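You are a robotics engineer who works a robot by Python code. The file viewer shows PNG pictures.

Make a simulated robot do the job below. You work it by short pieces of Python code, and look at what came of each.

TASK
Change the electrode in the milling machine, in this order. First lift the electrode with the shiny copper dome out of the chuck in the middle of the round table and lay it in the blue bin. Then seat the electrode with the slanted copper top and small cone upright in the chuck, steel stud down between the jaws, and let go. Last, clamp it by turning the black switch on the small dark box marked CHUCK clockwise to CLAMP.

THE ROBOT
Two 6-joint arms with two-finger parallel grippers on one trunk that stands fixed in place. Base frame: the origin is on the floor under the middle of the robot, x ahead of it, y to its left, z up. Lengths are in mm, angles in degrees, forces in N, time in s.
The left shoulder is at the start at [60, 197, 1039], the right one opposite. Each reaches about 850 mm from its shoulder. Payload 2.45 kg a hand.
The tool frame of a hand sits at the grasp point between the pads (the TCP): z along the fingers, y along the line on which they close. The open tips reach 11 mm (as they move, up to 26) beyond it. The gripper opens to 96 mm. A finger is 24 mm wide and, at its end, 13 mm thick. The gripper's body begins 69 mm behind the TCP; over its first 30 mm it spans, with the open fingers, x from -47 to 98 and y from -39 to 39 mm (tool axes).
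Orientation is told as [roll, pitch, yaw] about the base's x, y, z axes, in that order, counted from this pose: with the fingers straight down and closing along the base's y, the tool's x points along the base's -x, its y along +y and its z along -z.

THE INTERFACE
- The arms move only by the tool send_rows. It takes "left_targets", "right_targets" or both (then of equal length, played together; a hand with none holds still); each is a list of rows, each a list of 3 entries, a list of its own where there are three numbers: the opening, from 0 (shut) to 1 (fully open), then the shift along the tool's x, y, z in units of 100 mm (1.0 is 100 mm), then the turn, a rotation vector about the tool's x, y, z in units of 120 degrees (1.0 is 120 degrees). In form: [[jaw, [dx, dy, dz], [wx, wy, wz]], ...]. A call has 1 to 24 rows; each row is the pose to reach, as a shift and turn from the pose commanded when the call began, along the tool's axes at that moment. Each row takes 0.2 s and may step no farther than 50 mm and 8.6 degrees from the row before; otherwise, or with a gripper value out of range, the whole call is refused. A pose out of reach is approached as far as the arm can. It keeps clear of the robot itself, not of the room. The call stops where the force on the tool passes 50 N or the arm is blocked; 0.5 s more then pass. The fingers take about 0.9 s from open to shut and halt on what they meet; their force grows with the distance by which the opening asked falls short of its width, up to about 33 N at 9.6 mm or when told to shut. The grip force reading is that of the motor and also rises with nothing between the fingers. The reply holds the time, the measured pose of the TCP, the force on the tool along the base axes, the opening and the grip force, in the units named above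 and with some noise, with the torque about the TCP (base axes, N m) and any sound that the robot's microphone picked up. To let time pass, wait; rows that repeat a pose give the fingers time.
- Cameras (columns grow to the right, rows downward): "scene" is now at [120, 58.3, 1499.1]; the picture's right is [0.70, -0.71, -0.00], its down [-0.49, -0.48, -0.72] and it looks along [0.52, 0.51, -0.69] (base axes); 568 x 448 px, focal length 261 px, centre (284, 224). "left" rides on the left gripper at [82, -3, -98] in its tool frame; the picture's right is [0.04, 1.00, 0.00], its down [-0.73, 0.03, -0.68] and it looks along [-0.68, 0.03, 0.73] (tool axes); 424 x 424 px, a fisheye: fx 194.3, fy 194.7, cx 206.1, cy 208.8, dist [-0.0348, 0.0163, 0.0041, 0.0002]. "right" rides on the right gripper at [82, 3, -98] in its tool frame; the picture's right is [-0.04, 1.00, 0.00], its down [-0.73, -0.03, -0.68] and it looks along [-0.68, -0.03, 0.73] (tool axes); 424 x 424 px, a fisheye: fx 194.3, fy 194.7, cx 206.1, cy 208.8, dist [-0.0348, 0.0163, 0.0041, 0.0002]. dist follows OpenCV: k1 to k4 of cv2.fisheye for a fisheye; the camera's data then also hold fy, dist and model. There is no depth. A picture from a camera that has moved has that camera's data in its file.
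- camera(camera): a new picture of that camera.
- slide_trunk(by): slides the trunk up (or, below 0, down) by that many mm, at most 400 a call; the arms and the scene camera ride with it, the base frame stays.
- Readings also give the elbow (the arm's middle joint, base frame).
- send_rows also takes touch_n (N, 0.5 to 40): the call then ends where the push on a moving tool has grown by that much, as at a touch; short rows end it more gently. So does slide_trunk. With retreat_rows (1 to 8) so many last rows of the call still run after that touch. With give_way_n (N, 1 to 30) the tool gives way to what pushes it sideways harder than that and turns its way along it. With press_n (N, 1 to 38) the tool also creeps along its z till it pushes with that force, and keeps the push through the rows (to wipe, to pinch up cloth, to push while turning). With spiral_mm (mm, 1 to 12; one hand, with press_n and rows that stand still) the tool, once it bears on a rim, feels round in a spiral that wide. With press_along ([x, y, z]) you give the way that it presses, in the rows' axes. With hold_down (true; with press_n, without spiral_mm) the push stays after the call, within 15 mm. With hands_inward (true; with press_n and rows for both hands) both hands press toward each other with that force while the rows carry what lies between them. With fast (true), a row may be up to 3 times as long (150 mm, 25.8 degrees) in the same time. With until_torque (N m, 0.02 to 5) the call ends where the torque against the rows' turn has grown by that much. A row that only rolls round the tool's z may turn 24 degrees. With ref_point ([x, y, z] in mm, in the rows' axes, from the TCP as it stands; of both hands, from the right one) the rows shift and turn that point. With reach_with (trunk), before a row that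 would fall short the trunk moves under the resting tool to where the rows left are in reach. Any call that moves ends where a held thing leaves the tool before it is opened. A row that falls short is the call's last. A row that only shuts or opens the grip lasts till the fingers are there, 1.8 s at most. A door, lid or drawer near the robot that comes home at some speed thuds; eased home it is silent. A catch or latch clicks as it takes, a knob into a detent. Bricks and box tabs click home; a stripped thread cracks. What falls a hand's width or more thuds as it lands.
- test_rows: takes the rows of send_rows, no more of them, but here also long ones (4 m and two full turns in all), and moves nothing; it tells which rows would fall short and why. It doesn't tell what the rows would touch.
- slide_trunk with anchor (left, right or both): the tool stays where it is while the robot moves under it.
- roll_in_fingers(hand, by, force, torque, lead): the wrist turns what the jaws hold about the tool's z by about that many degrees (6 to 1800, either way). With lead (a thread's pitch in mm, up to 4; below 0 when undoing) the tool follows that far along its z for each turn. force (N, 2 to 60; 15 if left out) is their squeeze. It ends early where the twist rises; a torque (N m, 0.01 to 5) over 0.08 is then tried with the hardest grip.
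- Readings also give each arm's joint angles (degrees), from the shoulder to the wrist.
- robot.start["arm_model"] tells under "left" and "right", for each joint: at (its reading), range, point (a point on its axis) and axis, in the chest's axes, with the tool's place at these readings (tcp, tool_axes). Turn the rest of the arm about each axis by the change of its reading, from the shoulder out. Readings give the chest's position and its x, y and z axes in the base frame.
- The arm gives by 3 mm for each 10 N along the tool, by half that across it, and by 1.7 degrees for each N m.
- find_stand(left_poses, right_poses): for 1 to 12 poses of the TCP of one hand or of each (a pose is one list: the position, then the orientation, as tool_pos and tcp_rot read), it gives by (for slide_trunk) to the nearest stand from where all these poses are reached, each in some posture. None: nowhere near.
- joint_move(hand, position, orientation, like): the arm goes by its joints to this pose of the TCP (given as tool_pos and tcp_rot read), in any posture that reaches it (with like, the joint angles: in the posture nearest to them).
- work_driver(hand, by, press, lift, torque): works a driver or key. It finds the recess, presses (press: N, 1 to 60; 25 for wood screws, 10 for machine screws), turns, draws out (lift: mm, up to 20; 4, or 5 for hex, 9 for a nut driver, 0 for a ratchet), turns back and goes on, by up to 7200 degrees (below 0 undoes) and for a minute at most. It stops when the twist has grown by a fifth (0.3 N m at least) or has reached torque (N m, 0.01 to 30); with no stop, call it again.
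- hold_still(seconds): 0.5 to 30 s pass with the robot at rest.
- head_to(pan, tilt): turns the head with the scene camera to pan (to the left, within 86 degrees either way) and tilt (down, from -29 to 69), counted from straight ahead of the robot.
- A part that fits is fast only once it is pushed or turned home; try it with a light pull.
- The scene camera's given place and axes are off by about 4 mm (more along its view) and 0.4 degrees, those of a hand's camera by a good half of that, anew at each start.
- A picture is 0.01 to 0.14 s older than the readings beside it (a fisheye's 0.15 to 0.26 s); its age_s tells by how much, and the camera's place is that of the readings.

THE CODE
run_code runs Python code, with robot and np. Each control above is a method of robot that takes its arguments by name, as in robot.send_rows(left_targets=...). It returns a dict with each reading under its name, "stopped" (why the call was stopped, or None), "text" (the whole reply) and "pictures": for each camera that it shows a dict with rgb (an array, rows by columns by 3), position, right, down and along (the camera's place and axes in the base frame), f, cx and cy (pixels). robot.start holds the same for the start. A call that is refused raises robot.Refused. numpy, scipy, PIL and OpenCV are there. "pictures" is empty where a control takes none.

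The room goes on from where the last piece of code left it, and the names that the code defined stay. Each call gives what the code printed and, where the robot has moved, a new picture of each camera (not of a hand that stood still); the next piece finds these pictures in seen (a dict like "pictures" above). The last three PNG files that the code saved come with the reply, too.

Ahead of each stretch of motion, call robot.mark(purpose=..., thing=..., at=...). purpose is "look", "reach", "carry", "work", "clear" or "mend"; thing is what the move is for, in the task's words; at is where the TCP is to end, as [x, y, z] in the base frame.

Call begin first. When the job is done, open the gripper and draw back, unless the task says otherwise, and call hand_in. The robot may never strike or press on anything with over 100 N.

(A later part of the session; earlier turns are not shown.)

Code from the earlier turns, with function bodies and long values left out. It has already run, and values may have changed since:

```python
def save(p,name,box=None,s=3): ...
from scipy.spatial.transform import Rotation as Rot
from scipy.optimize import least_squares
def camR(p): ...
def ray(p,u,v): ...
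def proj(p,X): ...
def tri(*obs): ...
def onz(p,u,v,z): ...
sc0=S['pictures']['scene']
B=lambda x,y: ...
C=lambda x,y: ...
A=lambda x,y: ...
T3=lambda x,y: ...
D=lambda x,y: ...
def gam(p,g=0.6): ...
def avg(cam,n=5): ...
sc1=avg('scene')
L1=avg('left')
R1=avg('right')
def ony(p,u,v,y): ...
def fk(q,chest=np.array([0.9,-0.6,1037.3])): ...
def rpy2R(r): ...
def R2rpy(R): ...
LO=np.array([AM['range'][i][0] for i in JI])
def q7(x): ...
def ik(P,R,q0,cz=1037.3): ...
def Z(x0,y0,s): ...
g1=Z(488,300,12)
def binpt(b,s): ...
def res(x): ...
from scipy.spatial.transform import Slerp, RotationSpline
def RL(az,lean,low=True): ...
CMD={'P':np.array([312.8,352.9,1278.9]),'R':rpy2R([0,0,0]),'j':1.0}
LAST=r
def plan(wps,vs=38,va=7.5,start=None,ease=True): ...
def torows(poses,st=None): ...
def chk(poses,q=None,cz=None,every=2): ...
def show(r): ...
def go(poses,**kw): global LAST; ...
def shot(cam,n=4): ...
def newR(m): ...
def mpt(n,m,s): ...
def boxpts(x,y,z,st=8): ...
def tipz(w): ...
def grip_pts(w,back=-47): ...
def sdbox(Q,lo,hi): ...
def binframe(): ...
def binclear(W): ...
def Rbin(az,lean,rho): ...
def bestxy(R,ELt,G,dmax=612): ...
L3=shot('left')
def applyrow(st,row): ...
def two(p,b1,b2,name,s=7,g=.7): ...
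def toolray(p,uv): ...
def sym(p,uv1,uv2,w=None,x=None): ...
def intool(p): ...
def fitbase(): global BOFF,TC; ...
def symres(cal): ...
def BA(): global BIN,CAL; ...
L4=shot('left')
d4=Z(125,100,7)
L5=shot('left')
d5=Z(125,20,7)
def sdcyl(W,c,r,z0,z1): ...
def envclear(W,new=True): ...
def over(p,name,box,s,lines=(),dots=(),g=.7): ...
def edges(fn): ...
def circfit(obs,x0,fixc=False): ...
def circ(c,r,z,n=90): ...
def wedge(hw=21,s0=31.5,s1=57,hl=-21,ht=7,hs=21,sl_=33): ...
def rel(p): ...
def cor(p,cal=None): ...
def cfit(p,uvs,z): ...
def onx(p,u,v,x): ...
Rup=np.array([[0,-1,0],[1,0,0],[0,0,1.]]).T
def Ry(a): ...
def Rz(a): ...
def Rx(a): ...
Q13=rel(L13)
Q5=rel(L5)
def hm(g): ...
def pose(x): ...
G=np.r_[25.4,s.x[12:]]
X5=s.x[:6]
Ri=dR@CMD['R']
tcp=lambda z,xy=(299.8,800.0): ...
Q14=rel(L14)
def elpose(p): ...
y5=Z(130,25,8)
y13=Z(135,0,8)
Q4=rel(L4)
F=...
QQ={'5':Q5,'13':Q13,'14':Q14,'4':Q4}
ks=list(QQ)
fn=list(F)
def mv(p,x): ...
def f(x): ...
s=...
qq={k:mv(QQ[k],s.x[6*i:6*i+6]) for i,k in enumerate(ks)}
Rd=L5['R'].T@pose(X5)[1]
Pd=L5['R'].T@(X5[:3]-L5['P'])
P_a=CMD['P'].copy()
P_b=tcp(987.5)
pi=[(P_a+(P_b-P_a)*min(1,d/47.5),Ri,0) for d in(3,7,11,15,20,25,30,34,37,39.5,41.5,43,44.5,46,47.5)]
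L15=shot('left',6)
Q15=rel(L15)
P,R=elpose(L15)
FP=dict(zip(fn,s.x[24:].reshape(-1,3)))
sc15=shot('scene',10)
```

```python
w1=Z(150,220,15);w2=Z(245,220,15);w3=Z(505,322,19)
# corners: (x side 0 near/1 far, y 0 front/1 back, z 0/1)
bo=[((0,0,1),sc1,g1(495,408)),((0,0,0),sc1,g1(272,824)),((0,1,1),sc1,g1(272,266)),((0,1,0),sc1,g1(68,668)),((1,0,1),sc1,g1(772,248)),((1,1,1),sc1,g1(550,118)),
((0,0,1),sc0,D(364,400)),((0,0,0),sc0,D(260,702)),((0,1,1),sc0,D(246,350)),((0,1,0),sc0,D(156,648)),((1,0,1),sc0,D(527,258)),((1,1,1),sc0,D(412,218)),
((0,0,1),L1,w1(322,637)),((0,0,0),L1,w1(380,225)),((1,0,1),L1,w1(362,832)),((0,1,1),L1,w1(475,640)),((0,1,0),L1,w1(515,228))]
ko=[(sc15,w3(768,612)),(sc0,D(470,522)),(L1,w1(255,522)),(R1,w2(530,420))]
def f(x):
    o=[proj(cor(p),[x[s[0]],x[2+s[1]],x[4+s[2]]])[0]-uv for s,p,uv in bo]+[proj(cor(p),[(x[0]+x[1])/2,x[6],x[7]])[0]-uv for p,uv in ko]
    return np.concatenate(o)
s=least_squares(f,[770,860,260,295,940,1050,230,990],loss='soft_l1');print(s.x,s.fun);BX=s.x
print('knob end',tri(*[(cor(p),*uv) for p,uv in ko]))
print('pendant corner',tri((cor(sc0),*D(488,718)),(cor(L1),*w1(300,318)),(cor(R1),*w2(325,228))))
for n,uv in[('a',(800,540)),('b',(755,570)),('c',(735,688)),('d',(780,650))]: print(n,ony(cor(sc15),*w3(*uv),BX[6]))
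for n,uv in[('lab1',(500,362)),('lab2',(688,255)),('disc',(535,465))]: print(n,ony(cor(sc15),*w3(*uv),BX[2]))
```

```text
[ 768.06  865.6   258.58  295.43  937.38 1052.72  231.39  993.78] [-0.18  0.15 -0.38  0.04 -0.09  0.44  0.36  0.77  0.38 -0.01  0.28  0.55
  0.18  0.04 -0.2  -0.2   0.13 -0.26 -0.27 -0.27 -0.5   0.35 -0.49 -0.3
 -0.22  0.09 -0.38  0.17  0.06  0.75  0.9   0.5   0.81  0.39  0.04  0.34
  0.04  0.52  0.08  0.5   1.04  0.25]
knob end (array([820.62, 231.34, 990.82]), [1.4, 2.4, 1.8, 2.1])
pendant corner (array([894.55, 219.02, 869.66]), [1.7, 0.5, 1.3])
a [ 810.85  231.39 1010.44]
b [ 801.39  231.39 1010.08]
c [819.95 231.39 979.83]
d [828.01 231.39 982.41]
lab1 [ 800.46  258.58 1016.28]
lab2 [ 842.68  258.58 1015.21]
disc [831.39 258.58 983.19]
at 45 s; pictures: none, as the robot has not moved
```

```python
KN=np.array([818.,235,992.5])
def Rk(th,al,side=-1):
    t,a=np.radians([th,al]); n=np.array([np.cos(t),0,-np.sin(t)]); y=np.array([0,1.,0])
    z=n*np.sin(a)+y*np.cos(a); x=side*(y*np.sin(a)-n*np.cos(a)); return np.c_[x,np.cross(z,x),z]
for side,q0 in((-1,[0,70,0,45,-150,70,105]),(-1,[0,70,0,45,30,-70,-75]),(1,[0,70,0,45,-150,70,-75])):
    for al in(68,):
        print(side,al); chk([(KN-17*Rk(t,al,side)[:,2],Rk(t,al,side),0) for t in(-45,-32,-15,0,15,32,45)],q0,every=1)
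print(robot.start['right_elbow'],LAST['right_tool_pos'])
```

```text
-1 68
0 [807. 229. 981.] [  -7.   91.    2. -103.   36.  172.] 193.5 elb [ 392.  145. 1012.]
1 [805. 229. 984.] [  -7.   92.    2. -104.   38.  172.] 153.2 elb [ 391.  141. 1009.]
2 [803. 229. 988.] [  -8.   93.    2. -103.   41.  172.] 104.8 elb [ 390.  137. 1005.]
3 [802. 229. 992.] [  -8.   94.    2. -102.   43.  172.] 73.7 elb [ 389.  134. 1002.]
4 [803. 229. 997.] [ -9.  89.   2. -82.  46. 150.] 61.6 elb [ 392.  138. 1027.]
5 [ 805.  229. 1001.] [ -9.  83.   2. -58.  54. 122.] 33.8 elb [ 393.  151. 1059.]
6 [ 807.  229. 1004.] [ -8.  81.   2. -50.  61. 110.] 5.7 elb [ 393.  157. 1072.]
-1 68
0 [807. 229. 981.] [  2. 103.  13.   6. -73.  76.] 8.6 elb [379. 170. 933.]
1 [805. 229. 984.] [  1. 107.   2.  12. -60.  66.] 19.2 elb [371. 156. 916.]
2 [803. 229. 988.] [ -3. 103.   2.  29. -50.  47.] 52.0 elb [378. 144. 939.]
3 [802. 229. 992.] [ -7.  97.   2.  60. -44.  12.] 67.9 elb [386. 133. 978.]
4 [803. 229. 997.] [ -9.  89.   2.  98. -46. -30.] 61.7 elb [ 392.  138. 1027.]
5 [ 805.  229. 1001.] [ -9.  83.   2. 122. -54. -58.] 33.9 elb [ 393.  151. 1059.]
6 [ 807.  229. 1004.] [ -8.  81.   2. 130. -61. -70.] 5.8 elb [ 393.  157. 1072.]
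1 68
0 [807. 229. 981.] [  -1.  107.    2. -164.   66.   69.] 26.9 elb [369. 147. 915.]
1 [805. 229. 984.] [  -0.  106.    2. -164.   60.   64.] 20.9 elb [372. 151. 920.]
2 [803. 229. 988.] [  -3.  103.    2. -152.   50.   47.] 51.9 elb [378. 144. 939.]
3 [802. 229. 992.] [  -7.   98.    2. -120.   44.   12.] 67.8 elb [386. 133. 978.]
4 [803. 229. 997.] [ -9.  89.   2. -82.  46. -30.] 61.7 elb [ 392.  138. 1027.]
5 [ 805.  229. 1001.] [ -9.  83.   2. -58.  54. -58.] 33.9 elb [ 393.  151. 1059.]
6 [ 807.  229. 1004.] [ -8.  81.   2. -50.  61. -70.] 5.8 elb [ 393.  157. 1072.]
[182.0, -172.5, 1353.2] [371.4, 2.2, 1257.4]
at 45 s; pictures: none, as the robot has not moved
```

```python
LO[2]=14
for side,q0 in((-1,[0,70,0,45,-150,70,105]),(-1,[0,70,0,45,-150,70,-105]),(-1,[0,70,0,45,30,-70,75]),(1,[0,70,0,45,-150,70,75])):
    for al in(68,):
        print(side,al); chk([(KN-17*Rk(t,al,side)[:,2],Rk(t,al,side),0) for t in(-45,-32,-15,0,15,32,45)],q0,every=1)
```

```text
-1 68
0 [807. 229. 981.] [  -7.   84.   14. -103.   37.  172.] 209.2 elb [ 395.  159. 1053.]
1 [805. 229. 984.] [  -7.   85.   14. -103.   39.  172.] 168.4 elb [ 394.  154. 1049.]
2 [803. 229. 988.] [  -8.   86.   14. -102.   42.  172.] 118.2 elb [ 394.  150. 1046.]
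3 [802. 229. 992.] [  -8.   86.   14. -101.   44.  172.] 81.9 elb [ 393.  146. 1044.]
4 [803. 229. 997.] [ -7.  63.  52. -98.  38. 172.] 47.5 elb [ 372.  202. 1167.]
5 [ 805.  229. 1001.] [ -7.  58.  58. -92.  38. 166.] 0.0 elb [ 362.  211. 1189.]
6 [ 807.  229. 1004.] [ -8.  66.  35. -61.  50. 128.] 0.0 elb [ 378.  190. 1152.]
-1 68
0 [807. 229. 981.] [  -1.  102.   14. -164.   73. -109.] 27.8 elb [381. 156. 944.]
1 [805. 229. 984.] [  -1.  101.   14. -164.   66. -115.] 23.7 elb [383. 159. 949.]
2 [803. 229. 988.] [  -1.   71.   67. -162.   71. -117.] 0.0 elb [ 389.  215. 1112.]
3 [802. 229. 992.] [  -3.   63.   73. -151.   58. -128.] 0.0 elb [ 374.  220. 1159.]
4 [803. 229. 997.] [  -5.   58.   71. -132.   44. -149.] 0.0 elb [ 362.  220. 1186.]
5 [ 805.  229. 1001.] [  -6.   56.   68. -111.   37. -172.] 23.4 elb [ 355.  221. 1200.]
6 [ 807.  229. 1004.] [  -6.   54.   72. -111.   36. -172.] 65.3 elb [ 349.  228. 1209.]
-1 68
0 [807. 229. 981.] [  2. 102.  14.   6. -73.  76.] 8.6 elb [380. 171. 935.]
1 [805. 229. 984.] [  1.  85.  48.  10. -80.  72.] 0.0 elb [ 397.  200. 1034.]
2 [803. 229. 988.] [ -1.  71.  67.  18. -71.  63.] 0.0 elb [ 389.  215. 1112.]
3 [802. 229. 992.] [ -3.  63.  73.  29. -58.  52.] 0.0 elb [ 374.  220. 1159.]
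4 [803. 229. 997.] [ -5.  58.  71.  48. -44.  31.] 0.0 elb [ 362.  220. 1186.]
5 [ 805.  229. 1001.] [ -7.  58.  58.  88. -38. -14.] 0.0 elb [ 362.  211. 1189.]
6 [ 807.  229. 1004.] [ -8.  66.  35. 119. -50. -52.] 0.0 elb [ 378.  190. 1152.]
1 68
0 [807. 229. 981.] [  -1.  102.   14. -164.   73.   71.] 27.8 elb [381. 156. 944.]
1 [805. 229. 984.] [  -1.  101.   14. -164.   66.   65.] 23.7 elb [383. 159. 949.]
2 [803. 229. 988.] [  -1.   71.   67. -162.   71.   63.] 0.0 elb [ 389.  215. 1112.]
3 [802. 229. 992.] [  -3.   63.   73. -151.   58.   52.] 0.0 elb [ 374.  220. 1159.]
4 [803. 229. 997.] [  -5.   58.   71. -132.   44.   31.] 0.0 elb [ 362.  220. 1186.]
5 [ 805.  229. 1001.] [ -7.  58.  58. -92.  38. -13.] 0.0 elb [ 362.  211. 1189.]
6 [ 807.  229. 1004.] [ -8.  66.  35. -61.  50. -52.] 0.0 elb [ 378.  190. 1152.]
at 45 s; pictures: none, as the robot has not moved
```

```python
Pr=CMD['P']+np.array([12,-80,35])
pr=plan([(CMD['P']+np.array([0,-28,10]),Ri,.66),(Pr,Ri,.66)],vs=24,start=dict(P=CMD['P'],R=Ri,j=.62))
qA=chk(pr)
GW=grip_pts(63)
def env2(W):
    d=dict([envclear(W,False)]); d['elec']=sdbox(W,(272,772,990),(328,828,1065)).min(); d['box']=sdbox(W,(765,228,935),(870,300,1055)).min(); d['pend']=sdbox(W,(890,190,865),(1300,400,1600)).min(); d['rhand']=sdbox(W,(260,-70,1240),(420,70,1520)).min()
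    k=min(d,key=d.get); return k,round(float(d[k]))
print([env2(GW@R.T+P) for P,R,j in pr])
Rs0=Rk(-32,66); Ppre=KN-(17+60)*Rs0[:,2]+np.array([0,-15,0]); print(Ppre)
for Pm,Rm in(([640,270,960],Rk(-24,70)),([660,240,945],Rk(-28,68)),(Ppre,Rs0)):
    qB,e=ik(np.array(Pm),Rm,[0,70,0,85,10,-80,72]); print('->',qB.round(),e)
    for u in np.linspace(0,1,11):
        P,R,J=fk(qA+(qB-qA)*u); print('  ',P.round(),R[:,2].round(2),env2(GW@R.T+P),J[5].round())
```

```text
0 [ 304.  771. 1051.] [  52.   17.  103. -127.   49.  137.] 0.0 elb [ 142.  402. 1293.]
2 [ 307.  730. 1068.] [  48.   12.  110. -124.   54.  136.] 0.0 elb [ 131.  380. 1312.]
4 [ 316.  702. 1082.] [  43.    9.  113. -121.   57.  134.] 0.0 elb [ 126.  366. 1323.]
[('elec', 0), ('elec', 0), ('elec', 20), ('elec', 41), ('elec', 52)]
[758.35 188.68 955.22]
-> [   8.   63.    0.  108.    4. -110.   77.] 2.5380003012902856e-13
   [ 316.  702. 1082.] [ 0.01  0.96 -0.28] ('elec', 51) [ 315.  489. 1144.]
   [379. 647. 982.] [ 0.16  0.78 -0.61] ('table', 46) [ 343.  475. 1117.]
   [442. 564. 910.] [ 0.33  0.49 -0.81] ('cradle', 76) [ 370.  455. 1089.]
   [502. 471. 872.] [ 0.49  0.18 -0.85] ('bin', 59) [ 393.  431. 1061.]
   [557. 385. 865.] [ 0.64 -0.09 -0.76] ('sill', 69) [ 414.  404. 1033.]
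   [604. 317. 879.] [ 0.78 -0.25 -0.57] ('sill', 60) [ 431.  373. 1006.]
   [642. 274. 904.] [ 0.89 -0.3  -0.34] ('post', 56) [444. 340. 979.]
   [668. 255. 928.] [ 0.97 -0.22 -0.11] ('post', 44) [453. 305. 952.]
   [677. 254. 946.] [ 0.99 -0.06  0.09] ('post', 43) [457. 268. 926.]
   [668. 263. 956.] [0.96 0.14 0.25] ('post', 42) [456. 231. 901.]
   [640. 270. 960.] [0.86 0.34 0.38] ('post', 61) [450. 194. 875.]
-> [   4.   70.    0.   98.    9. -111.   77.] 4.1249991899351605e-11
   [ 316.  702. 1082.] [ 0.01  0.96 -0.28] ('elec', 51) [ 315.  489. 1144.]
   [386. 647. 981.] [ 0.17  0.77 -0.61] ('table', 46) [ 348.  475. 1116.]
   [456. 563. 909.] [ 0.34  0.48 -0.8 ] ('bin', 74) [ 380.  455. 1087.]
   [523. 468. 871.] [ 0.51  0.17 -0.84] ('bin', 50) [ 410.  430. 1057.]
   [583. 378. 864.] [ 0.67 -0.1  -0.74] ('sill', 63) [ 435.  400. 1028.]
   [635. 308. 879.] [ 0.8  -0.26 -0.54] ('post', 57) [457. 365. 998.]
   [675. 262. 903.] [ 0.91 -0.29 -0.29] ('post', 31) [473. 327. 968.]
   [700. 240. 926.] [ 0.98 -0.21 -0.05] ('post', 36) [484. 286. 938.]
   [707. 235. 940.] [ 0.99 -0.04  0.15] ('post', 36) [488. 243. 908.]
   [694. 239. 946.] [0.94 0.18 0.31] ('box', 41) [487. 200. 878.]
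   [660. 240. 945.] [0.82 0.37 0.44] ('post', 52) [479. 157. 849.]
-> [ -3.  83.   0.  62.  15. -93.  72.] 1.8794861523677944e-11
   [ 316.  702. 1082.] [ 0.01  0.96 -0.28] ('elec', 51) [ 315.  489. 1144.]
   [397. 660. 993.] [ 0.16  0.8  -0.58] ('table', 51) [ 361.  482. 1121.]
   [484. 589. 928.] [ 0.35  0.56 -0.76] ('cradle', 54) [ 407.  466. 1095.]
   [570. 503. 891.] [ 0.54  0.28 -0.8 ] ('bin', 30) [ 451.  441. 1068.]
   [648. 415. 883.] [ 0.71  0.03 -0.71] ('post', 55) [ 491.  408. 1039.]
   [714. 337. 896.] [ 0.85 -0.14 -0.51] ('post', -20) [ 526.  368. 1010.]
   [764. 277. 920.] [ 0.94 -0.2  -0.26] ('box', -24) [555. 321. 979.]
   [795. 235. 945.] [ 0.99 -0.15 -0.01] ('box', -23) [576. 269. 947.]
   [805. 211. 962.] [ 0.98 -0.01  0.22] ('box', -6) [589. 213. 914.]
   [793. 198. 966.] [0.9  0.19 0.38] ('box', 10) [592. 156. 881.]
   [758. 189. 955.] [0.77 0.41 0.48] ('box', 20) [587.  99. 848.]
at 45 s; pictures: none, as the robot has not moved
```

```python
qE,_=ik(Ppre,Rs0,[0,70,0,85,10,-80,72])
for Pm,az,lean in(([560,400,1060],25,85),([580,360,1060],20,90),([540,440,1080],35,90),([600,320,1040],20,92)):
    best=None
    for roll in(-30,-50,-70,30,50,70):
        Rm=RL(az,lean)@Rz(roll); c=(Rot.from_matrix(Rm@Ri.T).magnitude()+Rot.from_matrix(Rs0@Rm.T).magnitude())
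        if best is None or c<best[0]: best=(c,Rm,roll)
    Rm=best[1]; qB,e=ik(np.array(Pm),Rm,[20,20,0,110,0,-60,60]); print('->',qB.round(),round(e,2),best[2],np.degrees(best[0]))
    for u in np.linspace(0,1,7):
        P,R,J=fk(qA+(qB-qA)*u); print('  ',P.round(),R[:,2].round(2),R[:,0].round(2),env2(GW@R.T+P),J[5].round())
```

```text
-> [ 17.  19.   0. 132.  10. -64.  47.] 0.0 -70 130.91649566231138
   [ 316.  702. 1082.] [ 0.01  0.96 -0.28] [ 0.   -0.28 -0.96] ('elec', 51) [ 315.  489. 1144.]
   [368. 616. 977.] [ 0.17  0.7  -0.69] [-0.1  -0.69 -0.72] ('table', 63) [ 331.  461. 1130.]
   [431. 506. 928.] [ 0.39  0.34 -0.86] [-0.19 -0.88 -0.43] ('bin', 121) [ 344.  431. 1118.]
   [495. 412. 937.] [ 0.64  0.05 -0.77] [-0.23 -0.94 -0.26] ('bin', 128) [ 353.  400. 1107.]
   [547. 364. 980.] [ 0.85 -0.02 -0.53] [-0.16 -0.96 -0.21] ('post', 146) [ 359.  369. 1096.]
   [ 573.  365. 1027.] [ 0.95  0.13 -0.27] [ 0.06 -0.97 -0.25] ('post', 129) [ 361.  338. 1087.]
   [ 560.  400. 1060.] [ 0.9   0.42 -0.09] [ 0.37 -0.86 -0.34] ('post', 145) [ 360.  307. 1079.]
-> [ 14.  24.   0. 131.   6. -72.  49.] 0.0 -70 132.6963874403512
   [ 316.  702. 1082.] [ 0.01  0.96 -0.28] [ 0.   -0.28 -0.96] ('elec', 51) [ 315.  489. 1144.]
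   [377. 611. 970.] [ 0.19  0.68 -0.7 ] [-0.11 -0.7  -0.71] ('table', 63) [ 335.  459. 1126.]
   [445. 491. 920.] [ 0.43  0.29 -0.86] [-0.23 -0.88 -0.42] ('bin', 114) [ 351.  426. 1110.]
   [511. 388. 931.] [ 0.67 -0.01 -0.74] [-0.29 -0.93 -0.24] ('bin', 124) [ 363.  391. 1095.]
   [564. 333. 976.] [ 0.87 -0.1  -0.48] [-0.22 -0.95 -0.21] ('post', 132) [ 370.  355. 1082.]
   [ 590.  329. 1025.] [ 0.98  0.04 -0.2 ] [-0.01 -0.97 -0.25] ('post', 116) [ 373.  320. 1070.]
   [ 580.  360. 1060.] [ 0.94  0.34 -0.  ] [ 0.32 -0.88 -0.34] ('post', 127) [ 372.  284. 1060.]
-> [ 18.  18.   0. 132.  16. -72.  45.] 0.0 -70 127.74758645121831
   [ 316.  702. 1082.] [ 0.01  0.96 -0.28] [ 0.   -0.28 -0.96] ('elec', 51) [ 315.  489. 1144.]
   [369. 614. 974.] [ 0.18  0.68 -0.71] [-0.09 -0.71 -0.7 ] ('table', 62) [ 330.  462. 1131.]
   [437. 502. 930.] [ 0.43  0.31 -0.85] [-0.17 -0.9  -0.41] ('bin', 122) [ 342.  433. 1118.]
   [505. 413. 947.] [ 0.69  0.04 -0.72] [-0.19 -0.95 -0.24] ('bin', 127) [ 351.  403. 1107.]
   [555. 378. 998.] [ 0.9   0.02 -0.44] [-0.08 -0.98 -0.2 ] ('post', 142) [ 357.  373. 1097.]
   [ 571.  396. 1049.] [ 0.95  0.24 -0.18] [ 0.2  -0.95 -0.24] ('post', 134) [ 359.  343. 1088.]
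   [ 540.  440. 1080.] [ 0.82  0.57 -0.  ] [ 0.54 -0.77 -0.34] ('post', 178) [ 358.  313. 1080.]
-> [  8.  32.   0. 129.  10. -79.  48.] 0.0 -70 132.5423518188875
   [ 316.  702. 1082.] [ 0.01  0.96 -0.28] [ 0.   -0.28 -0.96] ('elec', 51) [ 315.  489. 1144.]
   [389. 601. 961.] [ 0.21  0.66 -0.72] [-0.13 -0.71 -0.69] ('cradle', 66) [ 342.  455. 1121.]
   [465. 468. 909.] [ 0.46  0.23 -0.86] [-0.26 -0.89 -0.38] ('bin', 106) [ 364.  417. 1099.]
   [535. 355. 922.] [ 0.7  -0.09 -0.71] [-0.33 -0.92 -0.2 ] ('sill', 108) [ 381.  375. 1080.]
   [588. 296. 968.] [ 0.89 -0.16 -0.43] [-0.25 -0.95 -0.17] ('post', 109) [ 391.  332. 1062.]
   [ 614.  292. 1012.] [ 0.99  0.02 -0.16] [-0.01 -0.98 -0.22] ('post', 94) [ 395.  288. 1047.]
   [ 600.  320. 1040.] [0.94 0.34 0.03] [ 0.33 -0.88 -0.34] ('post', 108) [ 392.  244. 1032.]
at 45 s; pictures: none, as the robot has not moved
```

```python
for dz in(0,-30,-60):
  for al in(54,58,62):
    q=[0,70,0,45,-150,70,75];o=[]
    for t in(-36,-30,0,30,38):
        q,e=ik(KN-17*Rk(t,al,1)[:,2],Rk(t,al,1),q,1037.3+dz); o.append((t,int(q[3]),int(q[4]),round(float(e),1)))
    print(dz,al,o)
def barE(th,K,L=17.5,T=4.5,y0=231,y1=251):
    t=np.radians(th);b=np.array([np.sin(t),0,np.cos(t)]);n=np.array([np.cos(t),0,-np.sin(t)])
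    return edges(lambda s:np.array([K[0],(y0,y1)[s[2]],K[2]])+s[0]*L*b+s[1]*T*n)
bxE=lambda:edges(lambda s:np.array([BX[(s[0]+1)//2],BX[2+(s[1]+1)//2],BX[4+s[2]]]))
over(sc15,'a.png',(505,322,560,377),19,barE(-30,[815.5,0,995])+bxE(),g=.55)
over(sc0,'b.png',(380,180,420,220),25,barE(-30,[815.5,0,995])+bxE(),g=.55)
print('post edge',[ony(cor(sc1),*A(*u),295) for u in[(1160,995),(1300,650),(1415,370)]],[onx(cor(sc1),*A(*u),735) for u in[(1137,975),(1290,590)]])
```

```text
0 54 [(-36, 14, -153, 4.6), (-30, 31, -151, 0.0), (0, 58, -133, 0.0), (30, 44, -93, 0.0), (38, 29, -79, 0.0)]
0 58 [(-36, 20, -158, 0.0), (-30, 40, -156, 0.0), (0, 64, -137, 0.0), (30, 50, -94, 0.0), (38, 38, -79, 0.0)]
0 62 [(-36, 32, -163, 0.0), (-30, 45, -161, 0.0), (0, 68, -143, 0.0), (30, 55, -96, 0.0), (38, 43, -78, 0.0)]
-30 54 [(-36, 17, -152, 0.0), (-30, 37, -150, 0.0), (0, 59, -131, 0.0), (30, 42, -90, 0.0), (38, 21, -75, 0.0)]
-30 58 [(-36, 32, -157, 0.0), (-30, 44, -155, 0.0), (0, 64, -136, 0.0), (30, 48, -91, 0.0), (38, 33, -76, 0.0)]
-30 62 [(-36, 39, -162, 0.0), (-30, 49, -160, 0.0), (0, 68, -141, 0.0), (30, 53, -91, 0.0), (38, 40, -74, 0.0)]
-60 54 [(-36, 29, -152, 0.0), (-30, 41, -149, 0.0), (0, 59, -129, 0.0), (30, 38, -87, 0.0), (38, 14, -72, 2.8)]
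-60 58 [(-36, 38, -157, 0.0), (-30, 48, -154, 0.0), (0, 64, -133, 0.0), (30, 45, -87, 0.0), (38, 26, -71, 0.0)]
-60 62 [(-36, 43, -162, 0.0), (-30, 52, -159, 0.0), (0, 68, -138, 0.0), (30, 50, -87, 0.0), (38, 34, -70, 0.0)]
post edge [array([708.92, 295.  , 807.86]), array([ 676.65,  295.  , 1251.11]), array([ 663.25,  295.  , 1458.6 ])] [array([735.  , 330.02, 774.4 ]), array([ 735.  ,  338.02, 1269.35])]
at 45 s; pictures: a.png, b.png
```

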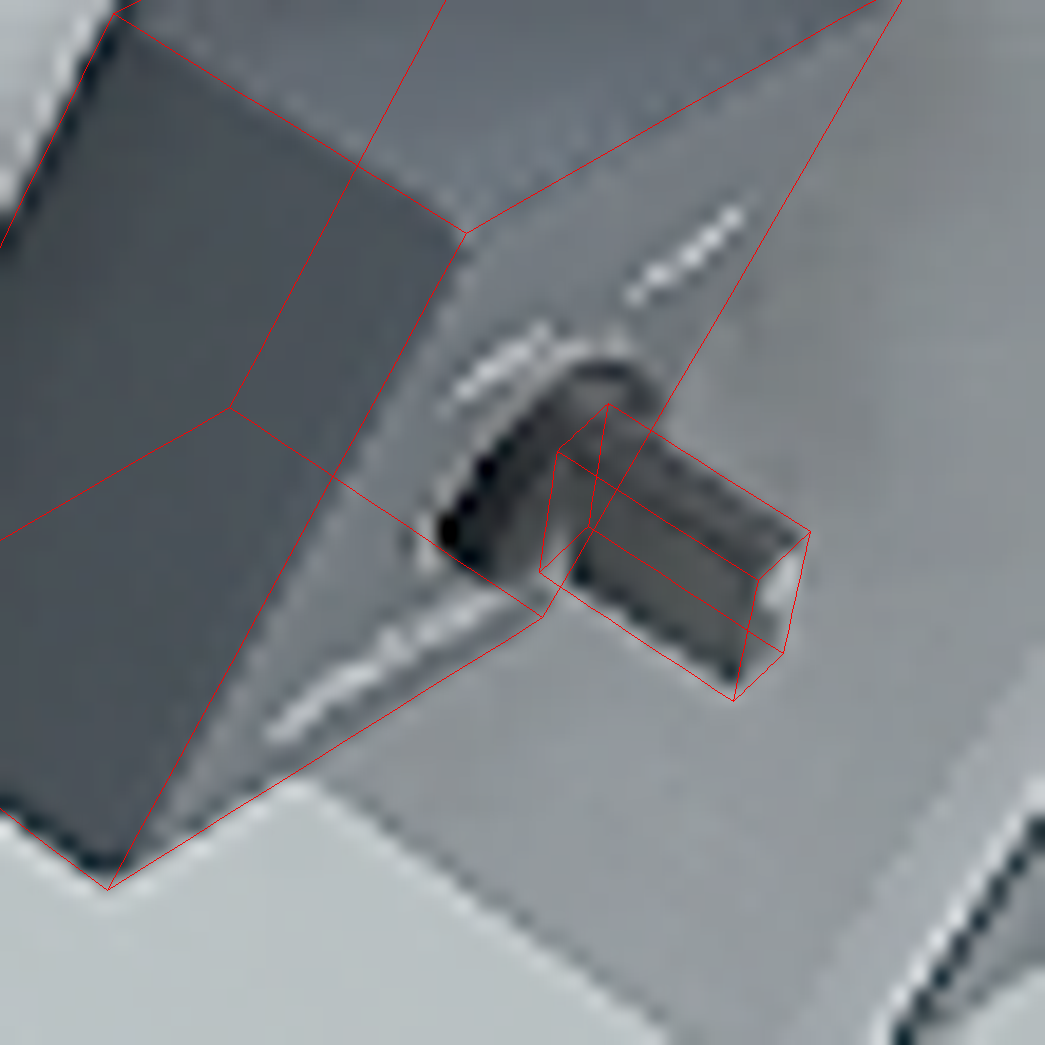

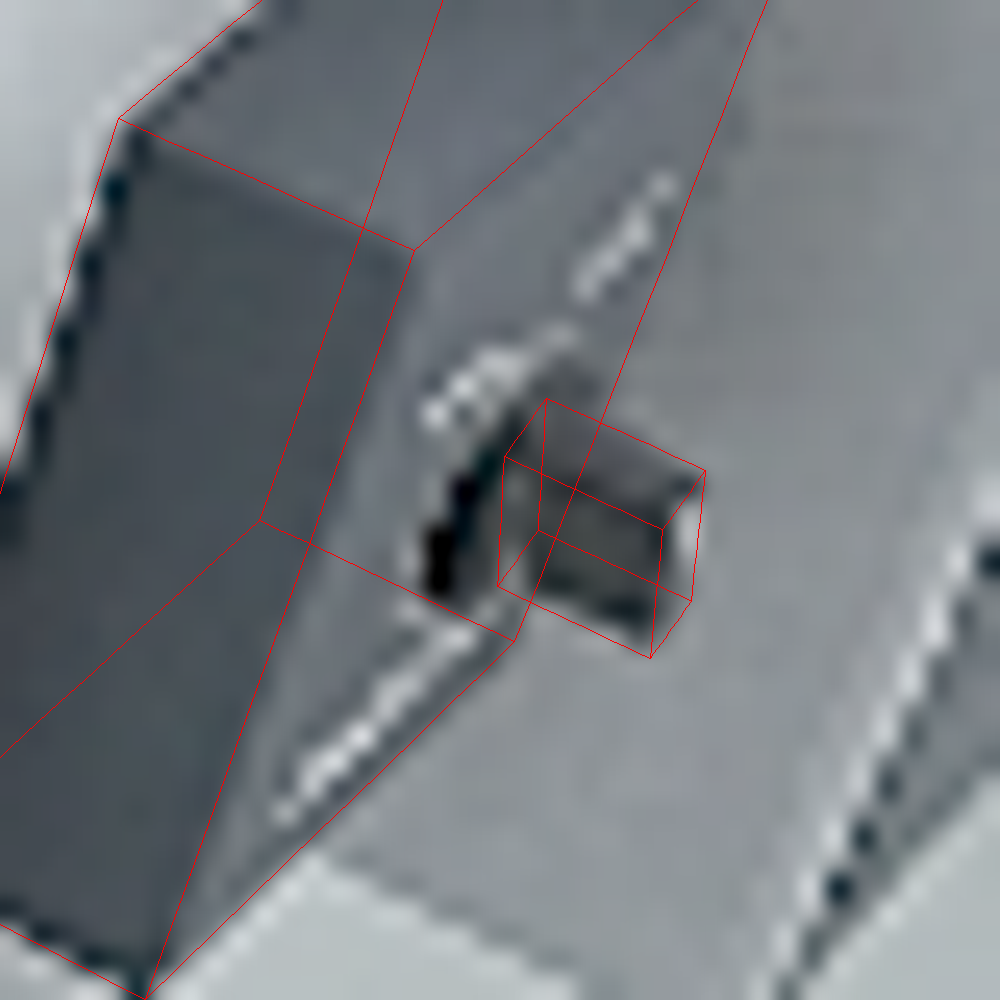

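```python
ls=[((x,y,760),(x,y,1400)) for x,y in[(735,295),(735,333)]]
over(sc15,'a.png',(430,200,568,420),5,ls,g=.8)
over(L1,'b.png',(150,180,230,290),10,ls,g=.8)
over(R1,'c.png',(245,160,385,320),7,ls,g=.8)
```

```text
at 45 s; pictures: a.png, b.png, c.png
```

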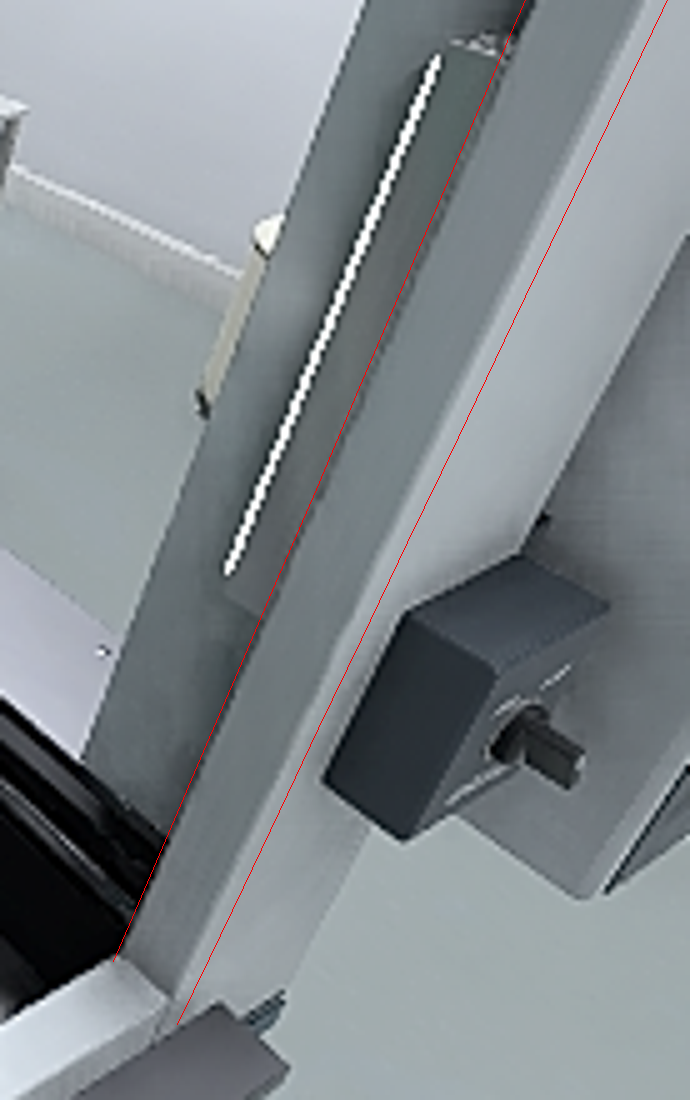

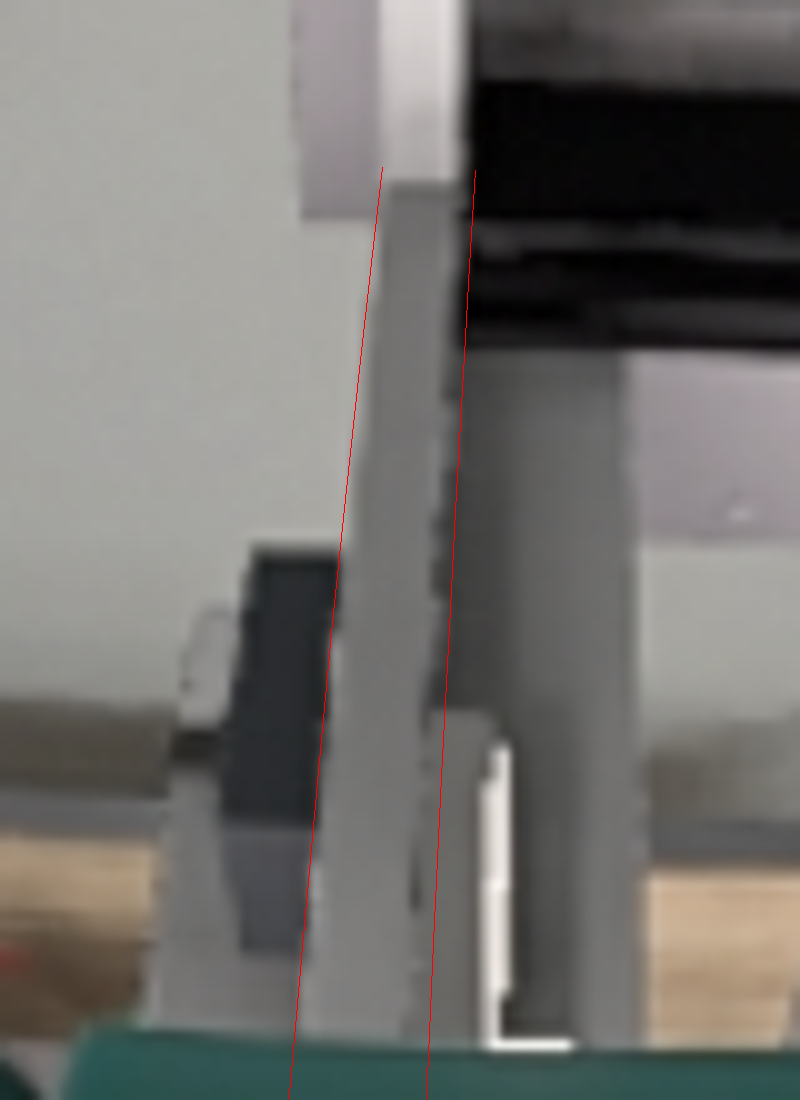

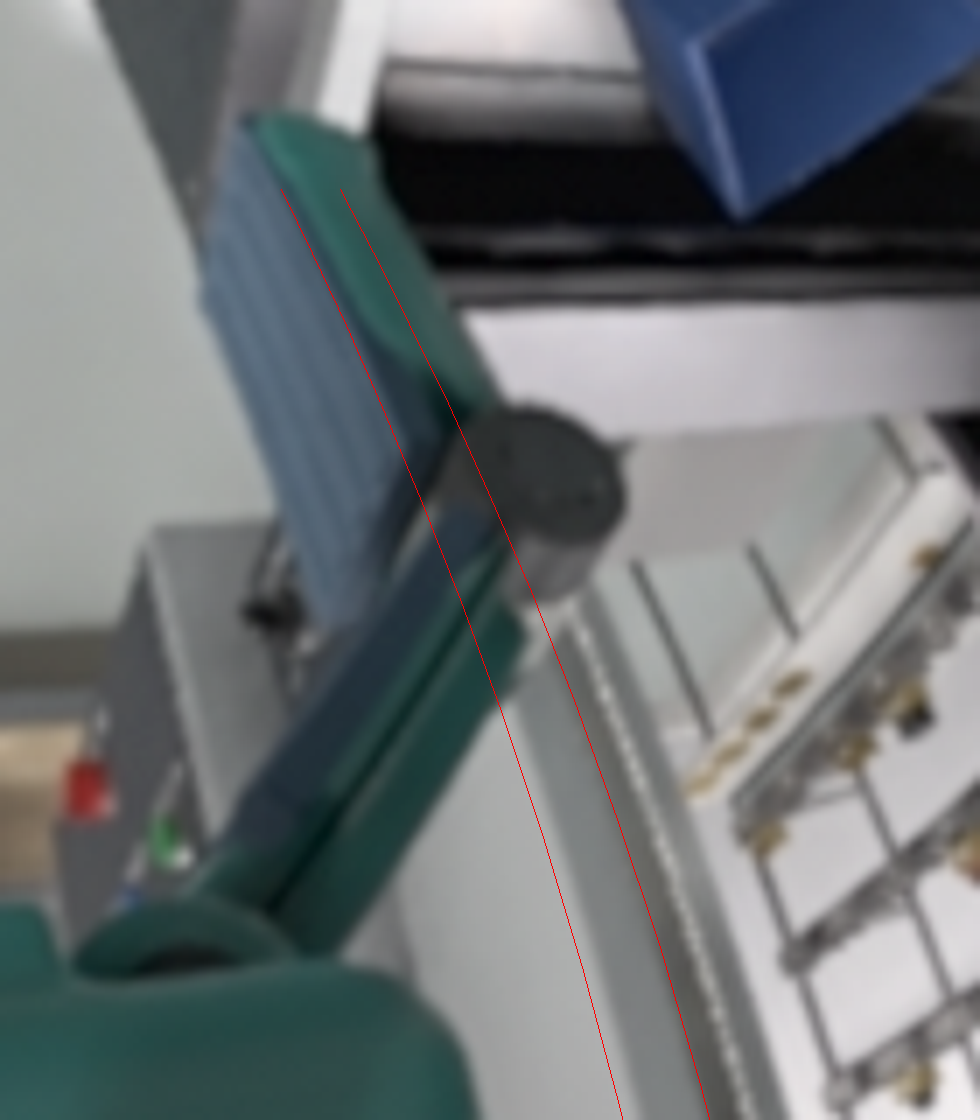

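```python
def env2(W):
    d=dict([envclear(W,False)]); d['elec']=sdbox(W,(272,772,990),(328,828,1065)).min(); d['box']=sdbox(W,(765,256,935),(870,300,1055)).min();d['post2']=sdbox(W,(718,293,0),(900,340,2000)).min(); d['pend']=sdbox(W,(890,190,865),(1300,400,1600)).min(); d['rhand']=sdbox(W,(260,-70,1240),(420,70,1520)).min()
    k=min(d,key=d.get); return k,round(float(d[k]))
KN=np.array([817.,235,994]);Rs0=Rk(-30,58,1);Ppre=np.array([760,178,960.])
sl=Slerp([0,1],Rot.from_matrix([Ri,Rs0]));print(np.degrees(Rot.from_matrix(Rs0@Ri.T).magnitude()))
P_=CMD['P'].copy()
pr=plan([(P_+[0,-30,10],Ri,.62),(P_+[8,-70,20],Ri,.62)],vs=24,start=dict(P=P_,R=Ri,j=.62))
ps=plan([([470,470,1070],sl(.3).as_matrix(),.6),([640,230,1005],sl(.72).as_matrix(),.58),(Ppre,Rs0,.56)],vs=44,start=dict(P=pr[-1][0],R=Ri,j=.62))
chk(pr+ps);print([env2(GW@R.T+P) for P,R,j in pr+ps],len(ps))
turn=[(KN-17*Rk(t,58,1)[:,2],Rk(t,58,1),.5) for t in(-30,0,30,38)]
print(robot.test_rows(left_targets=torows((pr+ps)[::2]+ps[-1:]+turn))['text'])
```

```text
92.84527032270755
0 [ 304.  773. 1050.] [  53.   18.  103. -127.   49.  137.] 0.0 elb [ 142.  403. 1292.]
2 [ 305.  738. 1061.] [  49.   13.  109. -126.   53.  137.] 0.0 elb [ 134.  385. 1308.]
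4 [ 312.  712. 1067.] [  45.   11.  113. -123.   57.  137.] 0.0 elb [ 131.  374. 1316.]
6 [ 347.  656. 1069.] [  36.   13.  119. -123.   69.  137.] 0.0 elb [ 149.  366. 1316.]
8 [ 395.  583. 1070.] [  23.   18.  123. -121.   84.  136.] 0.0 elb [ 187.  354. 1309.]
10 [ 443.  509. 1070.] [  12.   26.  122. -117.   96.  133.] 0.0 elb [ 235.  330. 1294.]
12 [ 492.  436. 1068.] [   3.   35.  117. -115.  105.  128.] 0.0 elb [ 283.  293. 1273.]
14 [ 536.  361. 1054.] [  -4.   46.  110. -115.  111.  122.] 0.0 elb [ 325.  248. 1241.]
16 [ 582.  290. 1031.] [  -9.   57.  100. -120.  115.  112.] 0.0 elb [ 358.  202. 1197.]
18 [ 639.  231. 1005.] [ -11.   68.   87. -131.  113.   96.] 0.0 elb [ 379.  169. 1145.]
20 [705. 195. 980.] [  -9.   78.   72. -144.  104.   79.] 0.0 elb [ 391.  157. 1093.]
22 [760. 178. 960.] [  -7.   85.   57. -154.   92.   67.] 0.0 elb [ 394.  154. 1047.]
[('elec', 0), ('elec', 0), ('elec', 11), ('elec', 29), ('elec', 38), ('elec', 56), ('chuck', 90), ('chuck', 127), ('table', 165), ('cradle', 190), ('sill', 200), ('sill', 189), ('sill', 180), ('post2', 160), ('post2', 135), ('post2', 111), ('post2', 87), ('post2', 69), ('post2', 63), ('box', 64), ('box', 49), ('box', 53), ('box', 57)] 18
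every row is in reach
at 45 s; pictures: scene
```

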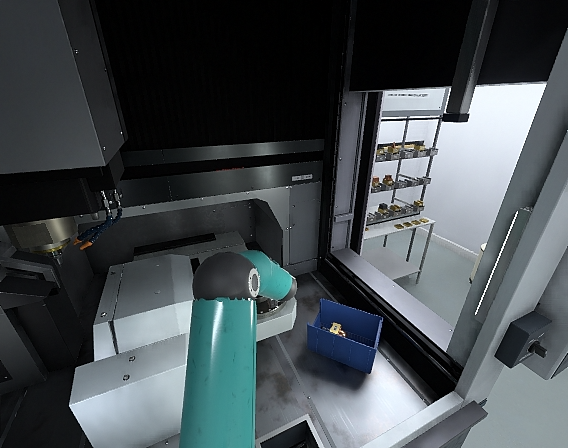

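```python
robot.mark(purpose="clear",thing="electrode with the slanted copper top and small cone",at=pr[-1][0].tolist())
r=go([(P_,Ri,.62)]+pr)
L16=shot('left',6);Q16=rel(L16)
Xs=np.array([299.5,800.2,993.4,-.28,.27,.09]);P,R=pose(Xs)
over(Q16,'a.png',(145,50,305,210),7.5,(),np.vstack([(hm(G)@R.T+P)[:4],np.array(list(FP.values()))]),.6)
ps=plan([([470,475,1062],Rz(-12)@sl(.3).as_matrix(),.6),([640,235,995],Rz(-13)@sl(.68).as_matrix(),.58),(Ppre,Rs0,.56)],vs=44)
chk(ps);print([env2(GW@R.T+P) for P,R,j in ps],len(ps))
```

```text
{'stopped': None, 't': 47.8, 'left_tool_pos': [311.0, 713.8, 1067.1], 'left_tcp_rot': [-0.5, -73.6, 90.6], 'left_wrist_force': [-0.1, 0.8, 0.1], 'left_wrist_torque': [0.04, -0.02, 0.01], 'left_gripper_width': 59.2, 'left_finger_force': 0.0, 'left_joint angles': [45.3, 11.0, 0.0, 113.0, -122.7, 56.3, 135.8], 'left_elbow': [131.1, 376.0, 1314.6], 'chest position': [0.1, 0.1, 1037.6]}
  > left joints allow a turn about the tool's z of: [300.0, -30.0]
err [-0.75  1.77 -0.26] [-0.05  0.21  0.32]
0 [ 324.  694. 1067.] [  43.   11.  116. -125.   60.  138.] 0.0 elb [ 135.  371. 1317.]
2 [ 372.  620. 1066.] [  32.   14.  125. -129.   74.  140.] 0.0 elb [ 157.  361. 1316.]
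4 [ 421.  547. 1065.] [  21.   19.  129. -129.   86.  138.] 0.0 elb [ 195.  349. 1308.]
6 [ 470.  474. 1062.] [  11.   27.  129. -129.   96.  135.] 0.0 elb [ 241.  326. 1292.]
8 [ 517.  400. 1051.] [   3.   37.  125. -129.  104.  132.] 0.0 elb [ 289.  291. 1267.]
10 [ 561.  327. 1031.] [  -4.   48.  117. -131.  110.  126.] 0.0 elb [ 333.  247. 1230.]
12 [ 612.  260. 1006.] [  -8.   60.  104. -135.  112.  114.] 0.0 elb [ 365.  205. 1182.]
14 [676. 212. 984.] [  -9.   71.   86. -144.  107.   93.] 0.0 elb [ 385.  177. 1127.]
16 [742. 183. 965.] [  -8.   82.   64. -152.   96.   73.] 0.0 elb [ 394.  158. 1066.]
17 [760. 178. 960.] [  -7.   85.   57. -154.   92.   67.] 0.0 elb [ 394.  154. 1047.]
[('elec', 55), ('chuck', 87), ('chuck', 122), ('table', 159), ('table', 185), ('sill', 195), ('sill', 182), ('sill', 170), ('sill', 159), ('post2', 131), ('post2', 108), ('post2', 84), ('post2', 71), ('post2', 63), ('box', 61), ('box', 50), ('box', 53), ('box', 57)] 18
at 48 s; pictures: scene, left, a.png
```

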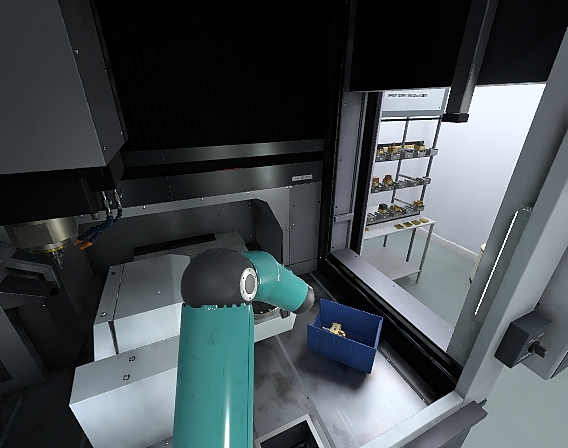

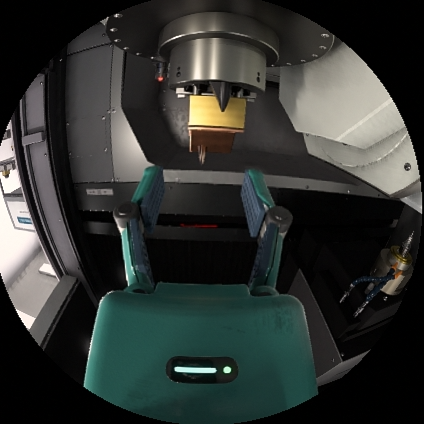

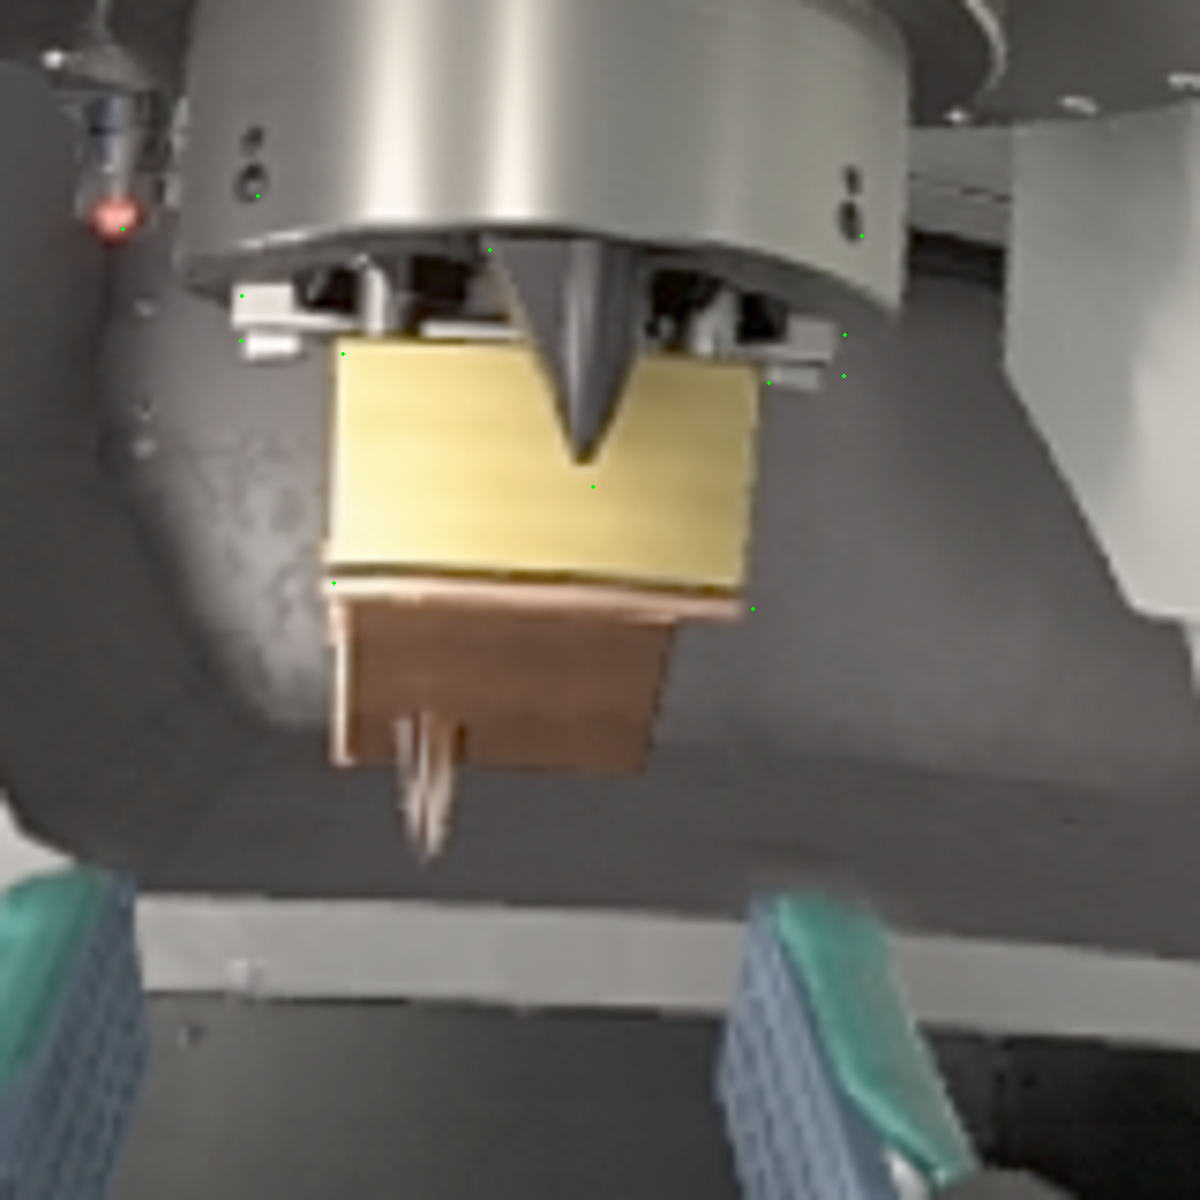

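```python
robot.mark(purpose="reach",thing="black switch on the box marked CHUCK",at=(KN-17*Rs0[:,2]).tolist())
r=go(ps)
L17=shot('left',6);Q17=rel(L17);sc17=shot('scene',6)
print(proj(Q17,KN))
save(gam(L17,.55),'a.png',None,2.5)
u,v=proj(Q17,KN+[0,10,0])[0].astype(int);box17=(u-60,v-60,u+60,v+60);print(box17)
save(gam(L17,.55),'b.png',box17,9)
over(Q17,'c.png',box17,9,barE(-30,[815.5,0,995],15)+bxE(),g=.55)
```

```text
{'stopped': None, 't': 52.0, 'left_tool_pos': [757.4, 178.1, 960.6], 'left_tcp_rot': [116.3, -15.6, -61.6], 'left_wrist_force': [-0.3, -0.8, 1.2], 'left_wrist_torque': [-0.05, -0.02, -0.01], 'left_gripper_width': 53.1, 'left_finger_force': 0.1, 'left_joint angles': [-7.5, 84.6, 0.0, 57.6, -153.6, 92.4, 67.6], 'left_elbow': [396.3, 151.2, 1049.8], 'chest position': [0.3, -0.0, 1037.6]}
  > left joints allow a turn about the tool's z of: [240.0, -100.0]
err [-2.6  0.1  0.6] [-0.11 -0.29  0.04]
[[203.19 135.2 ]]
(np.int64(143), np.int64(65), np.int64(263), np.int64(185))
at 52 s; pictures: scene, left, a.png, b.png, c.png
```

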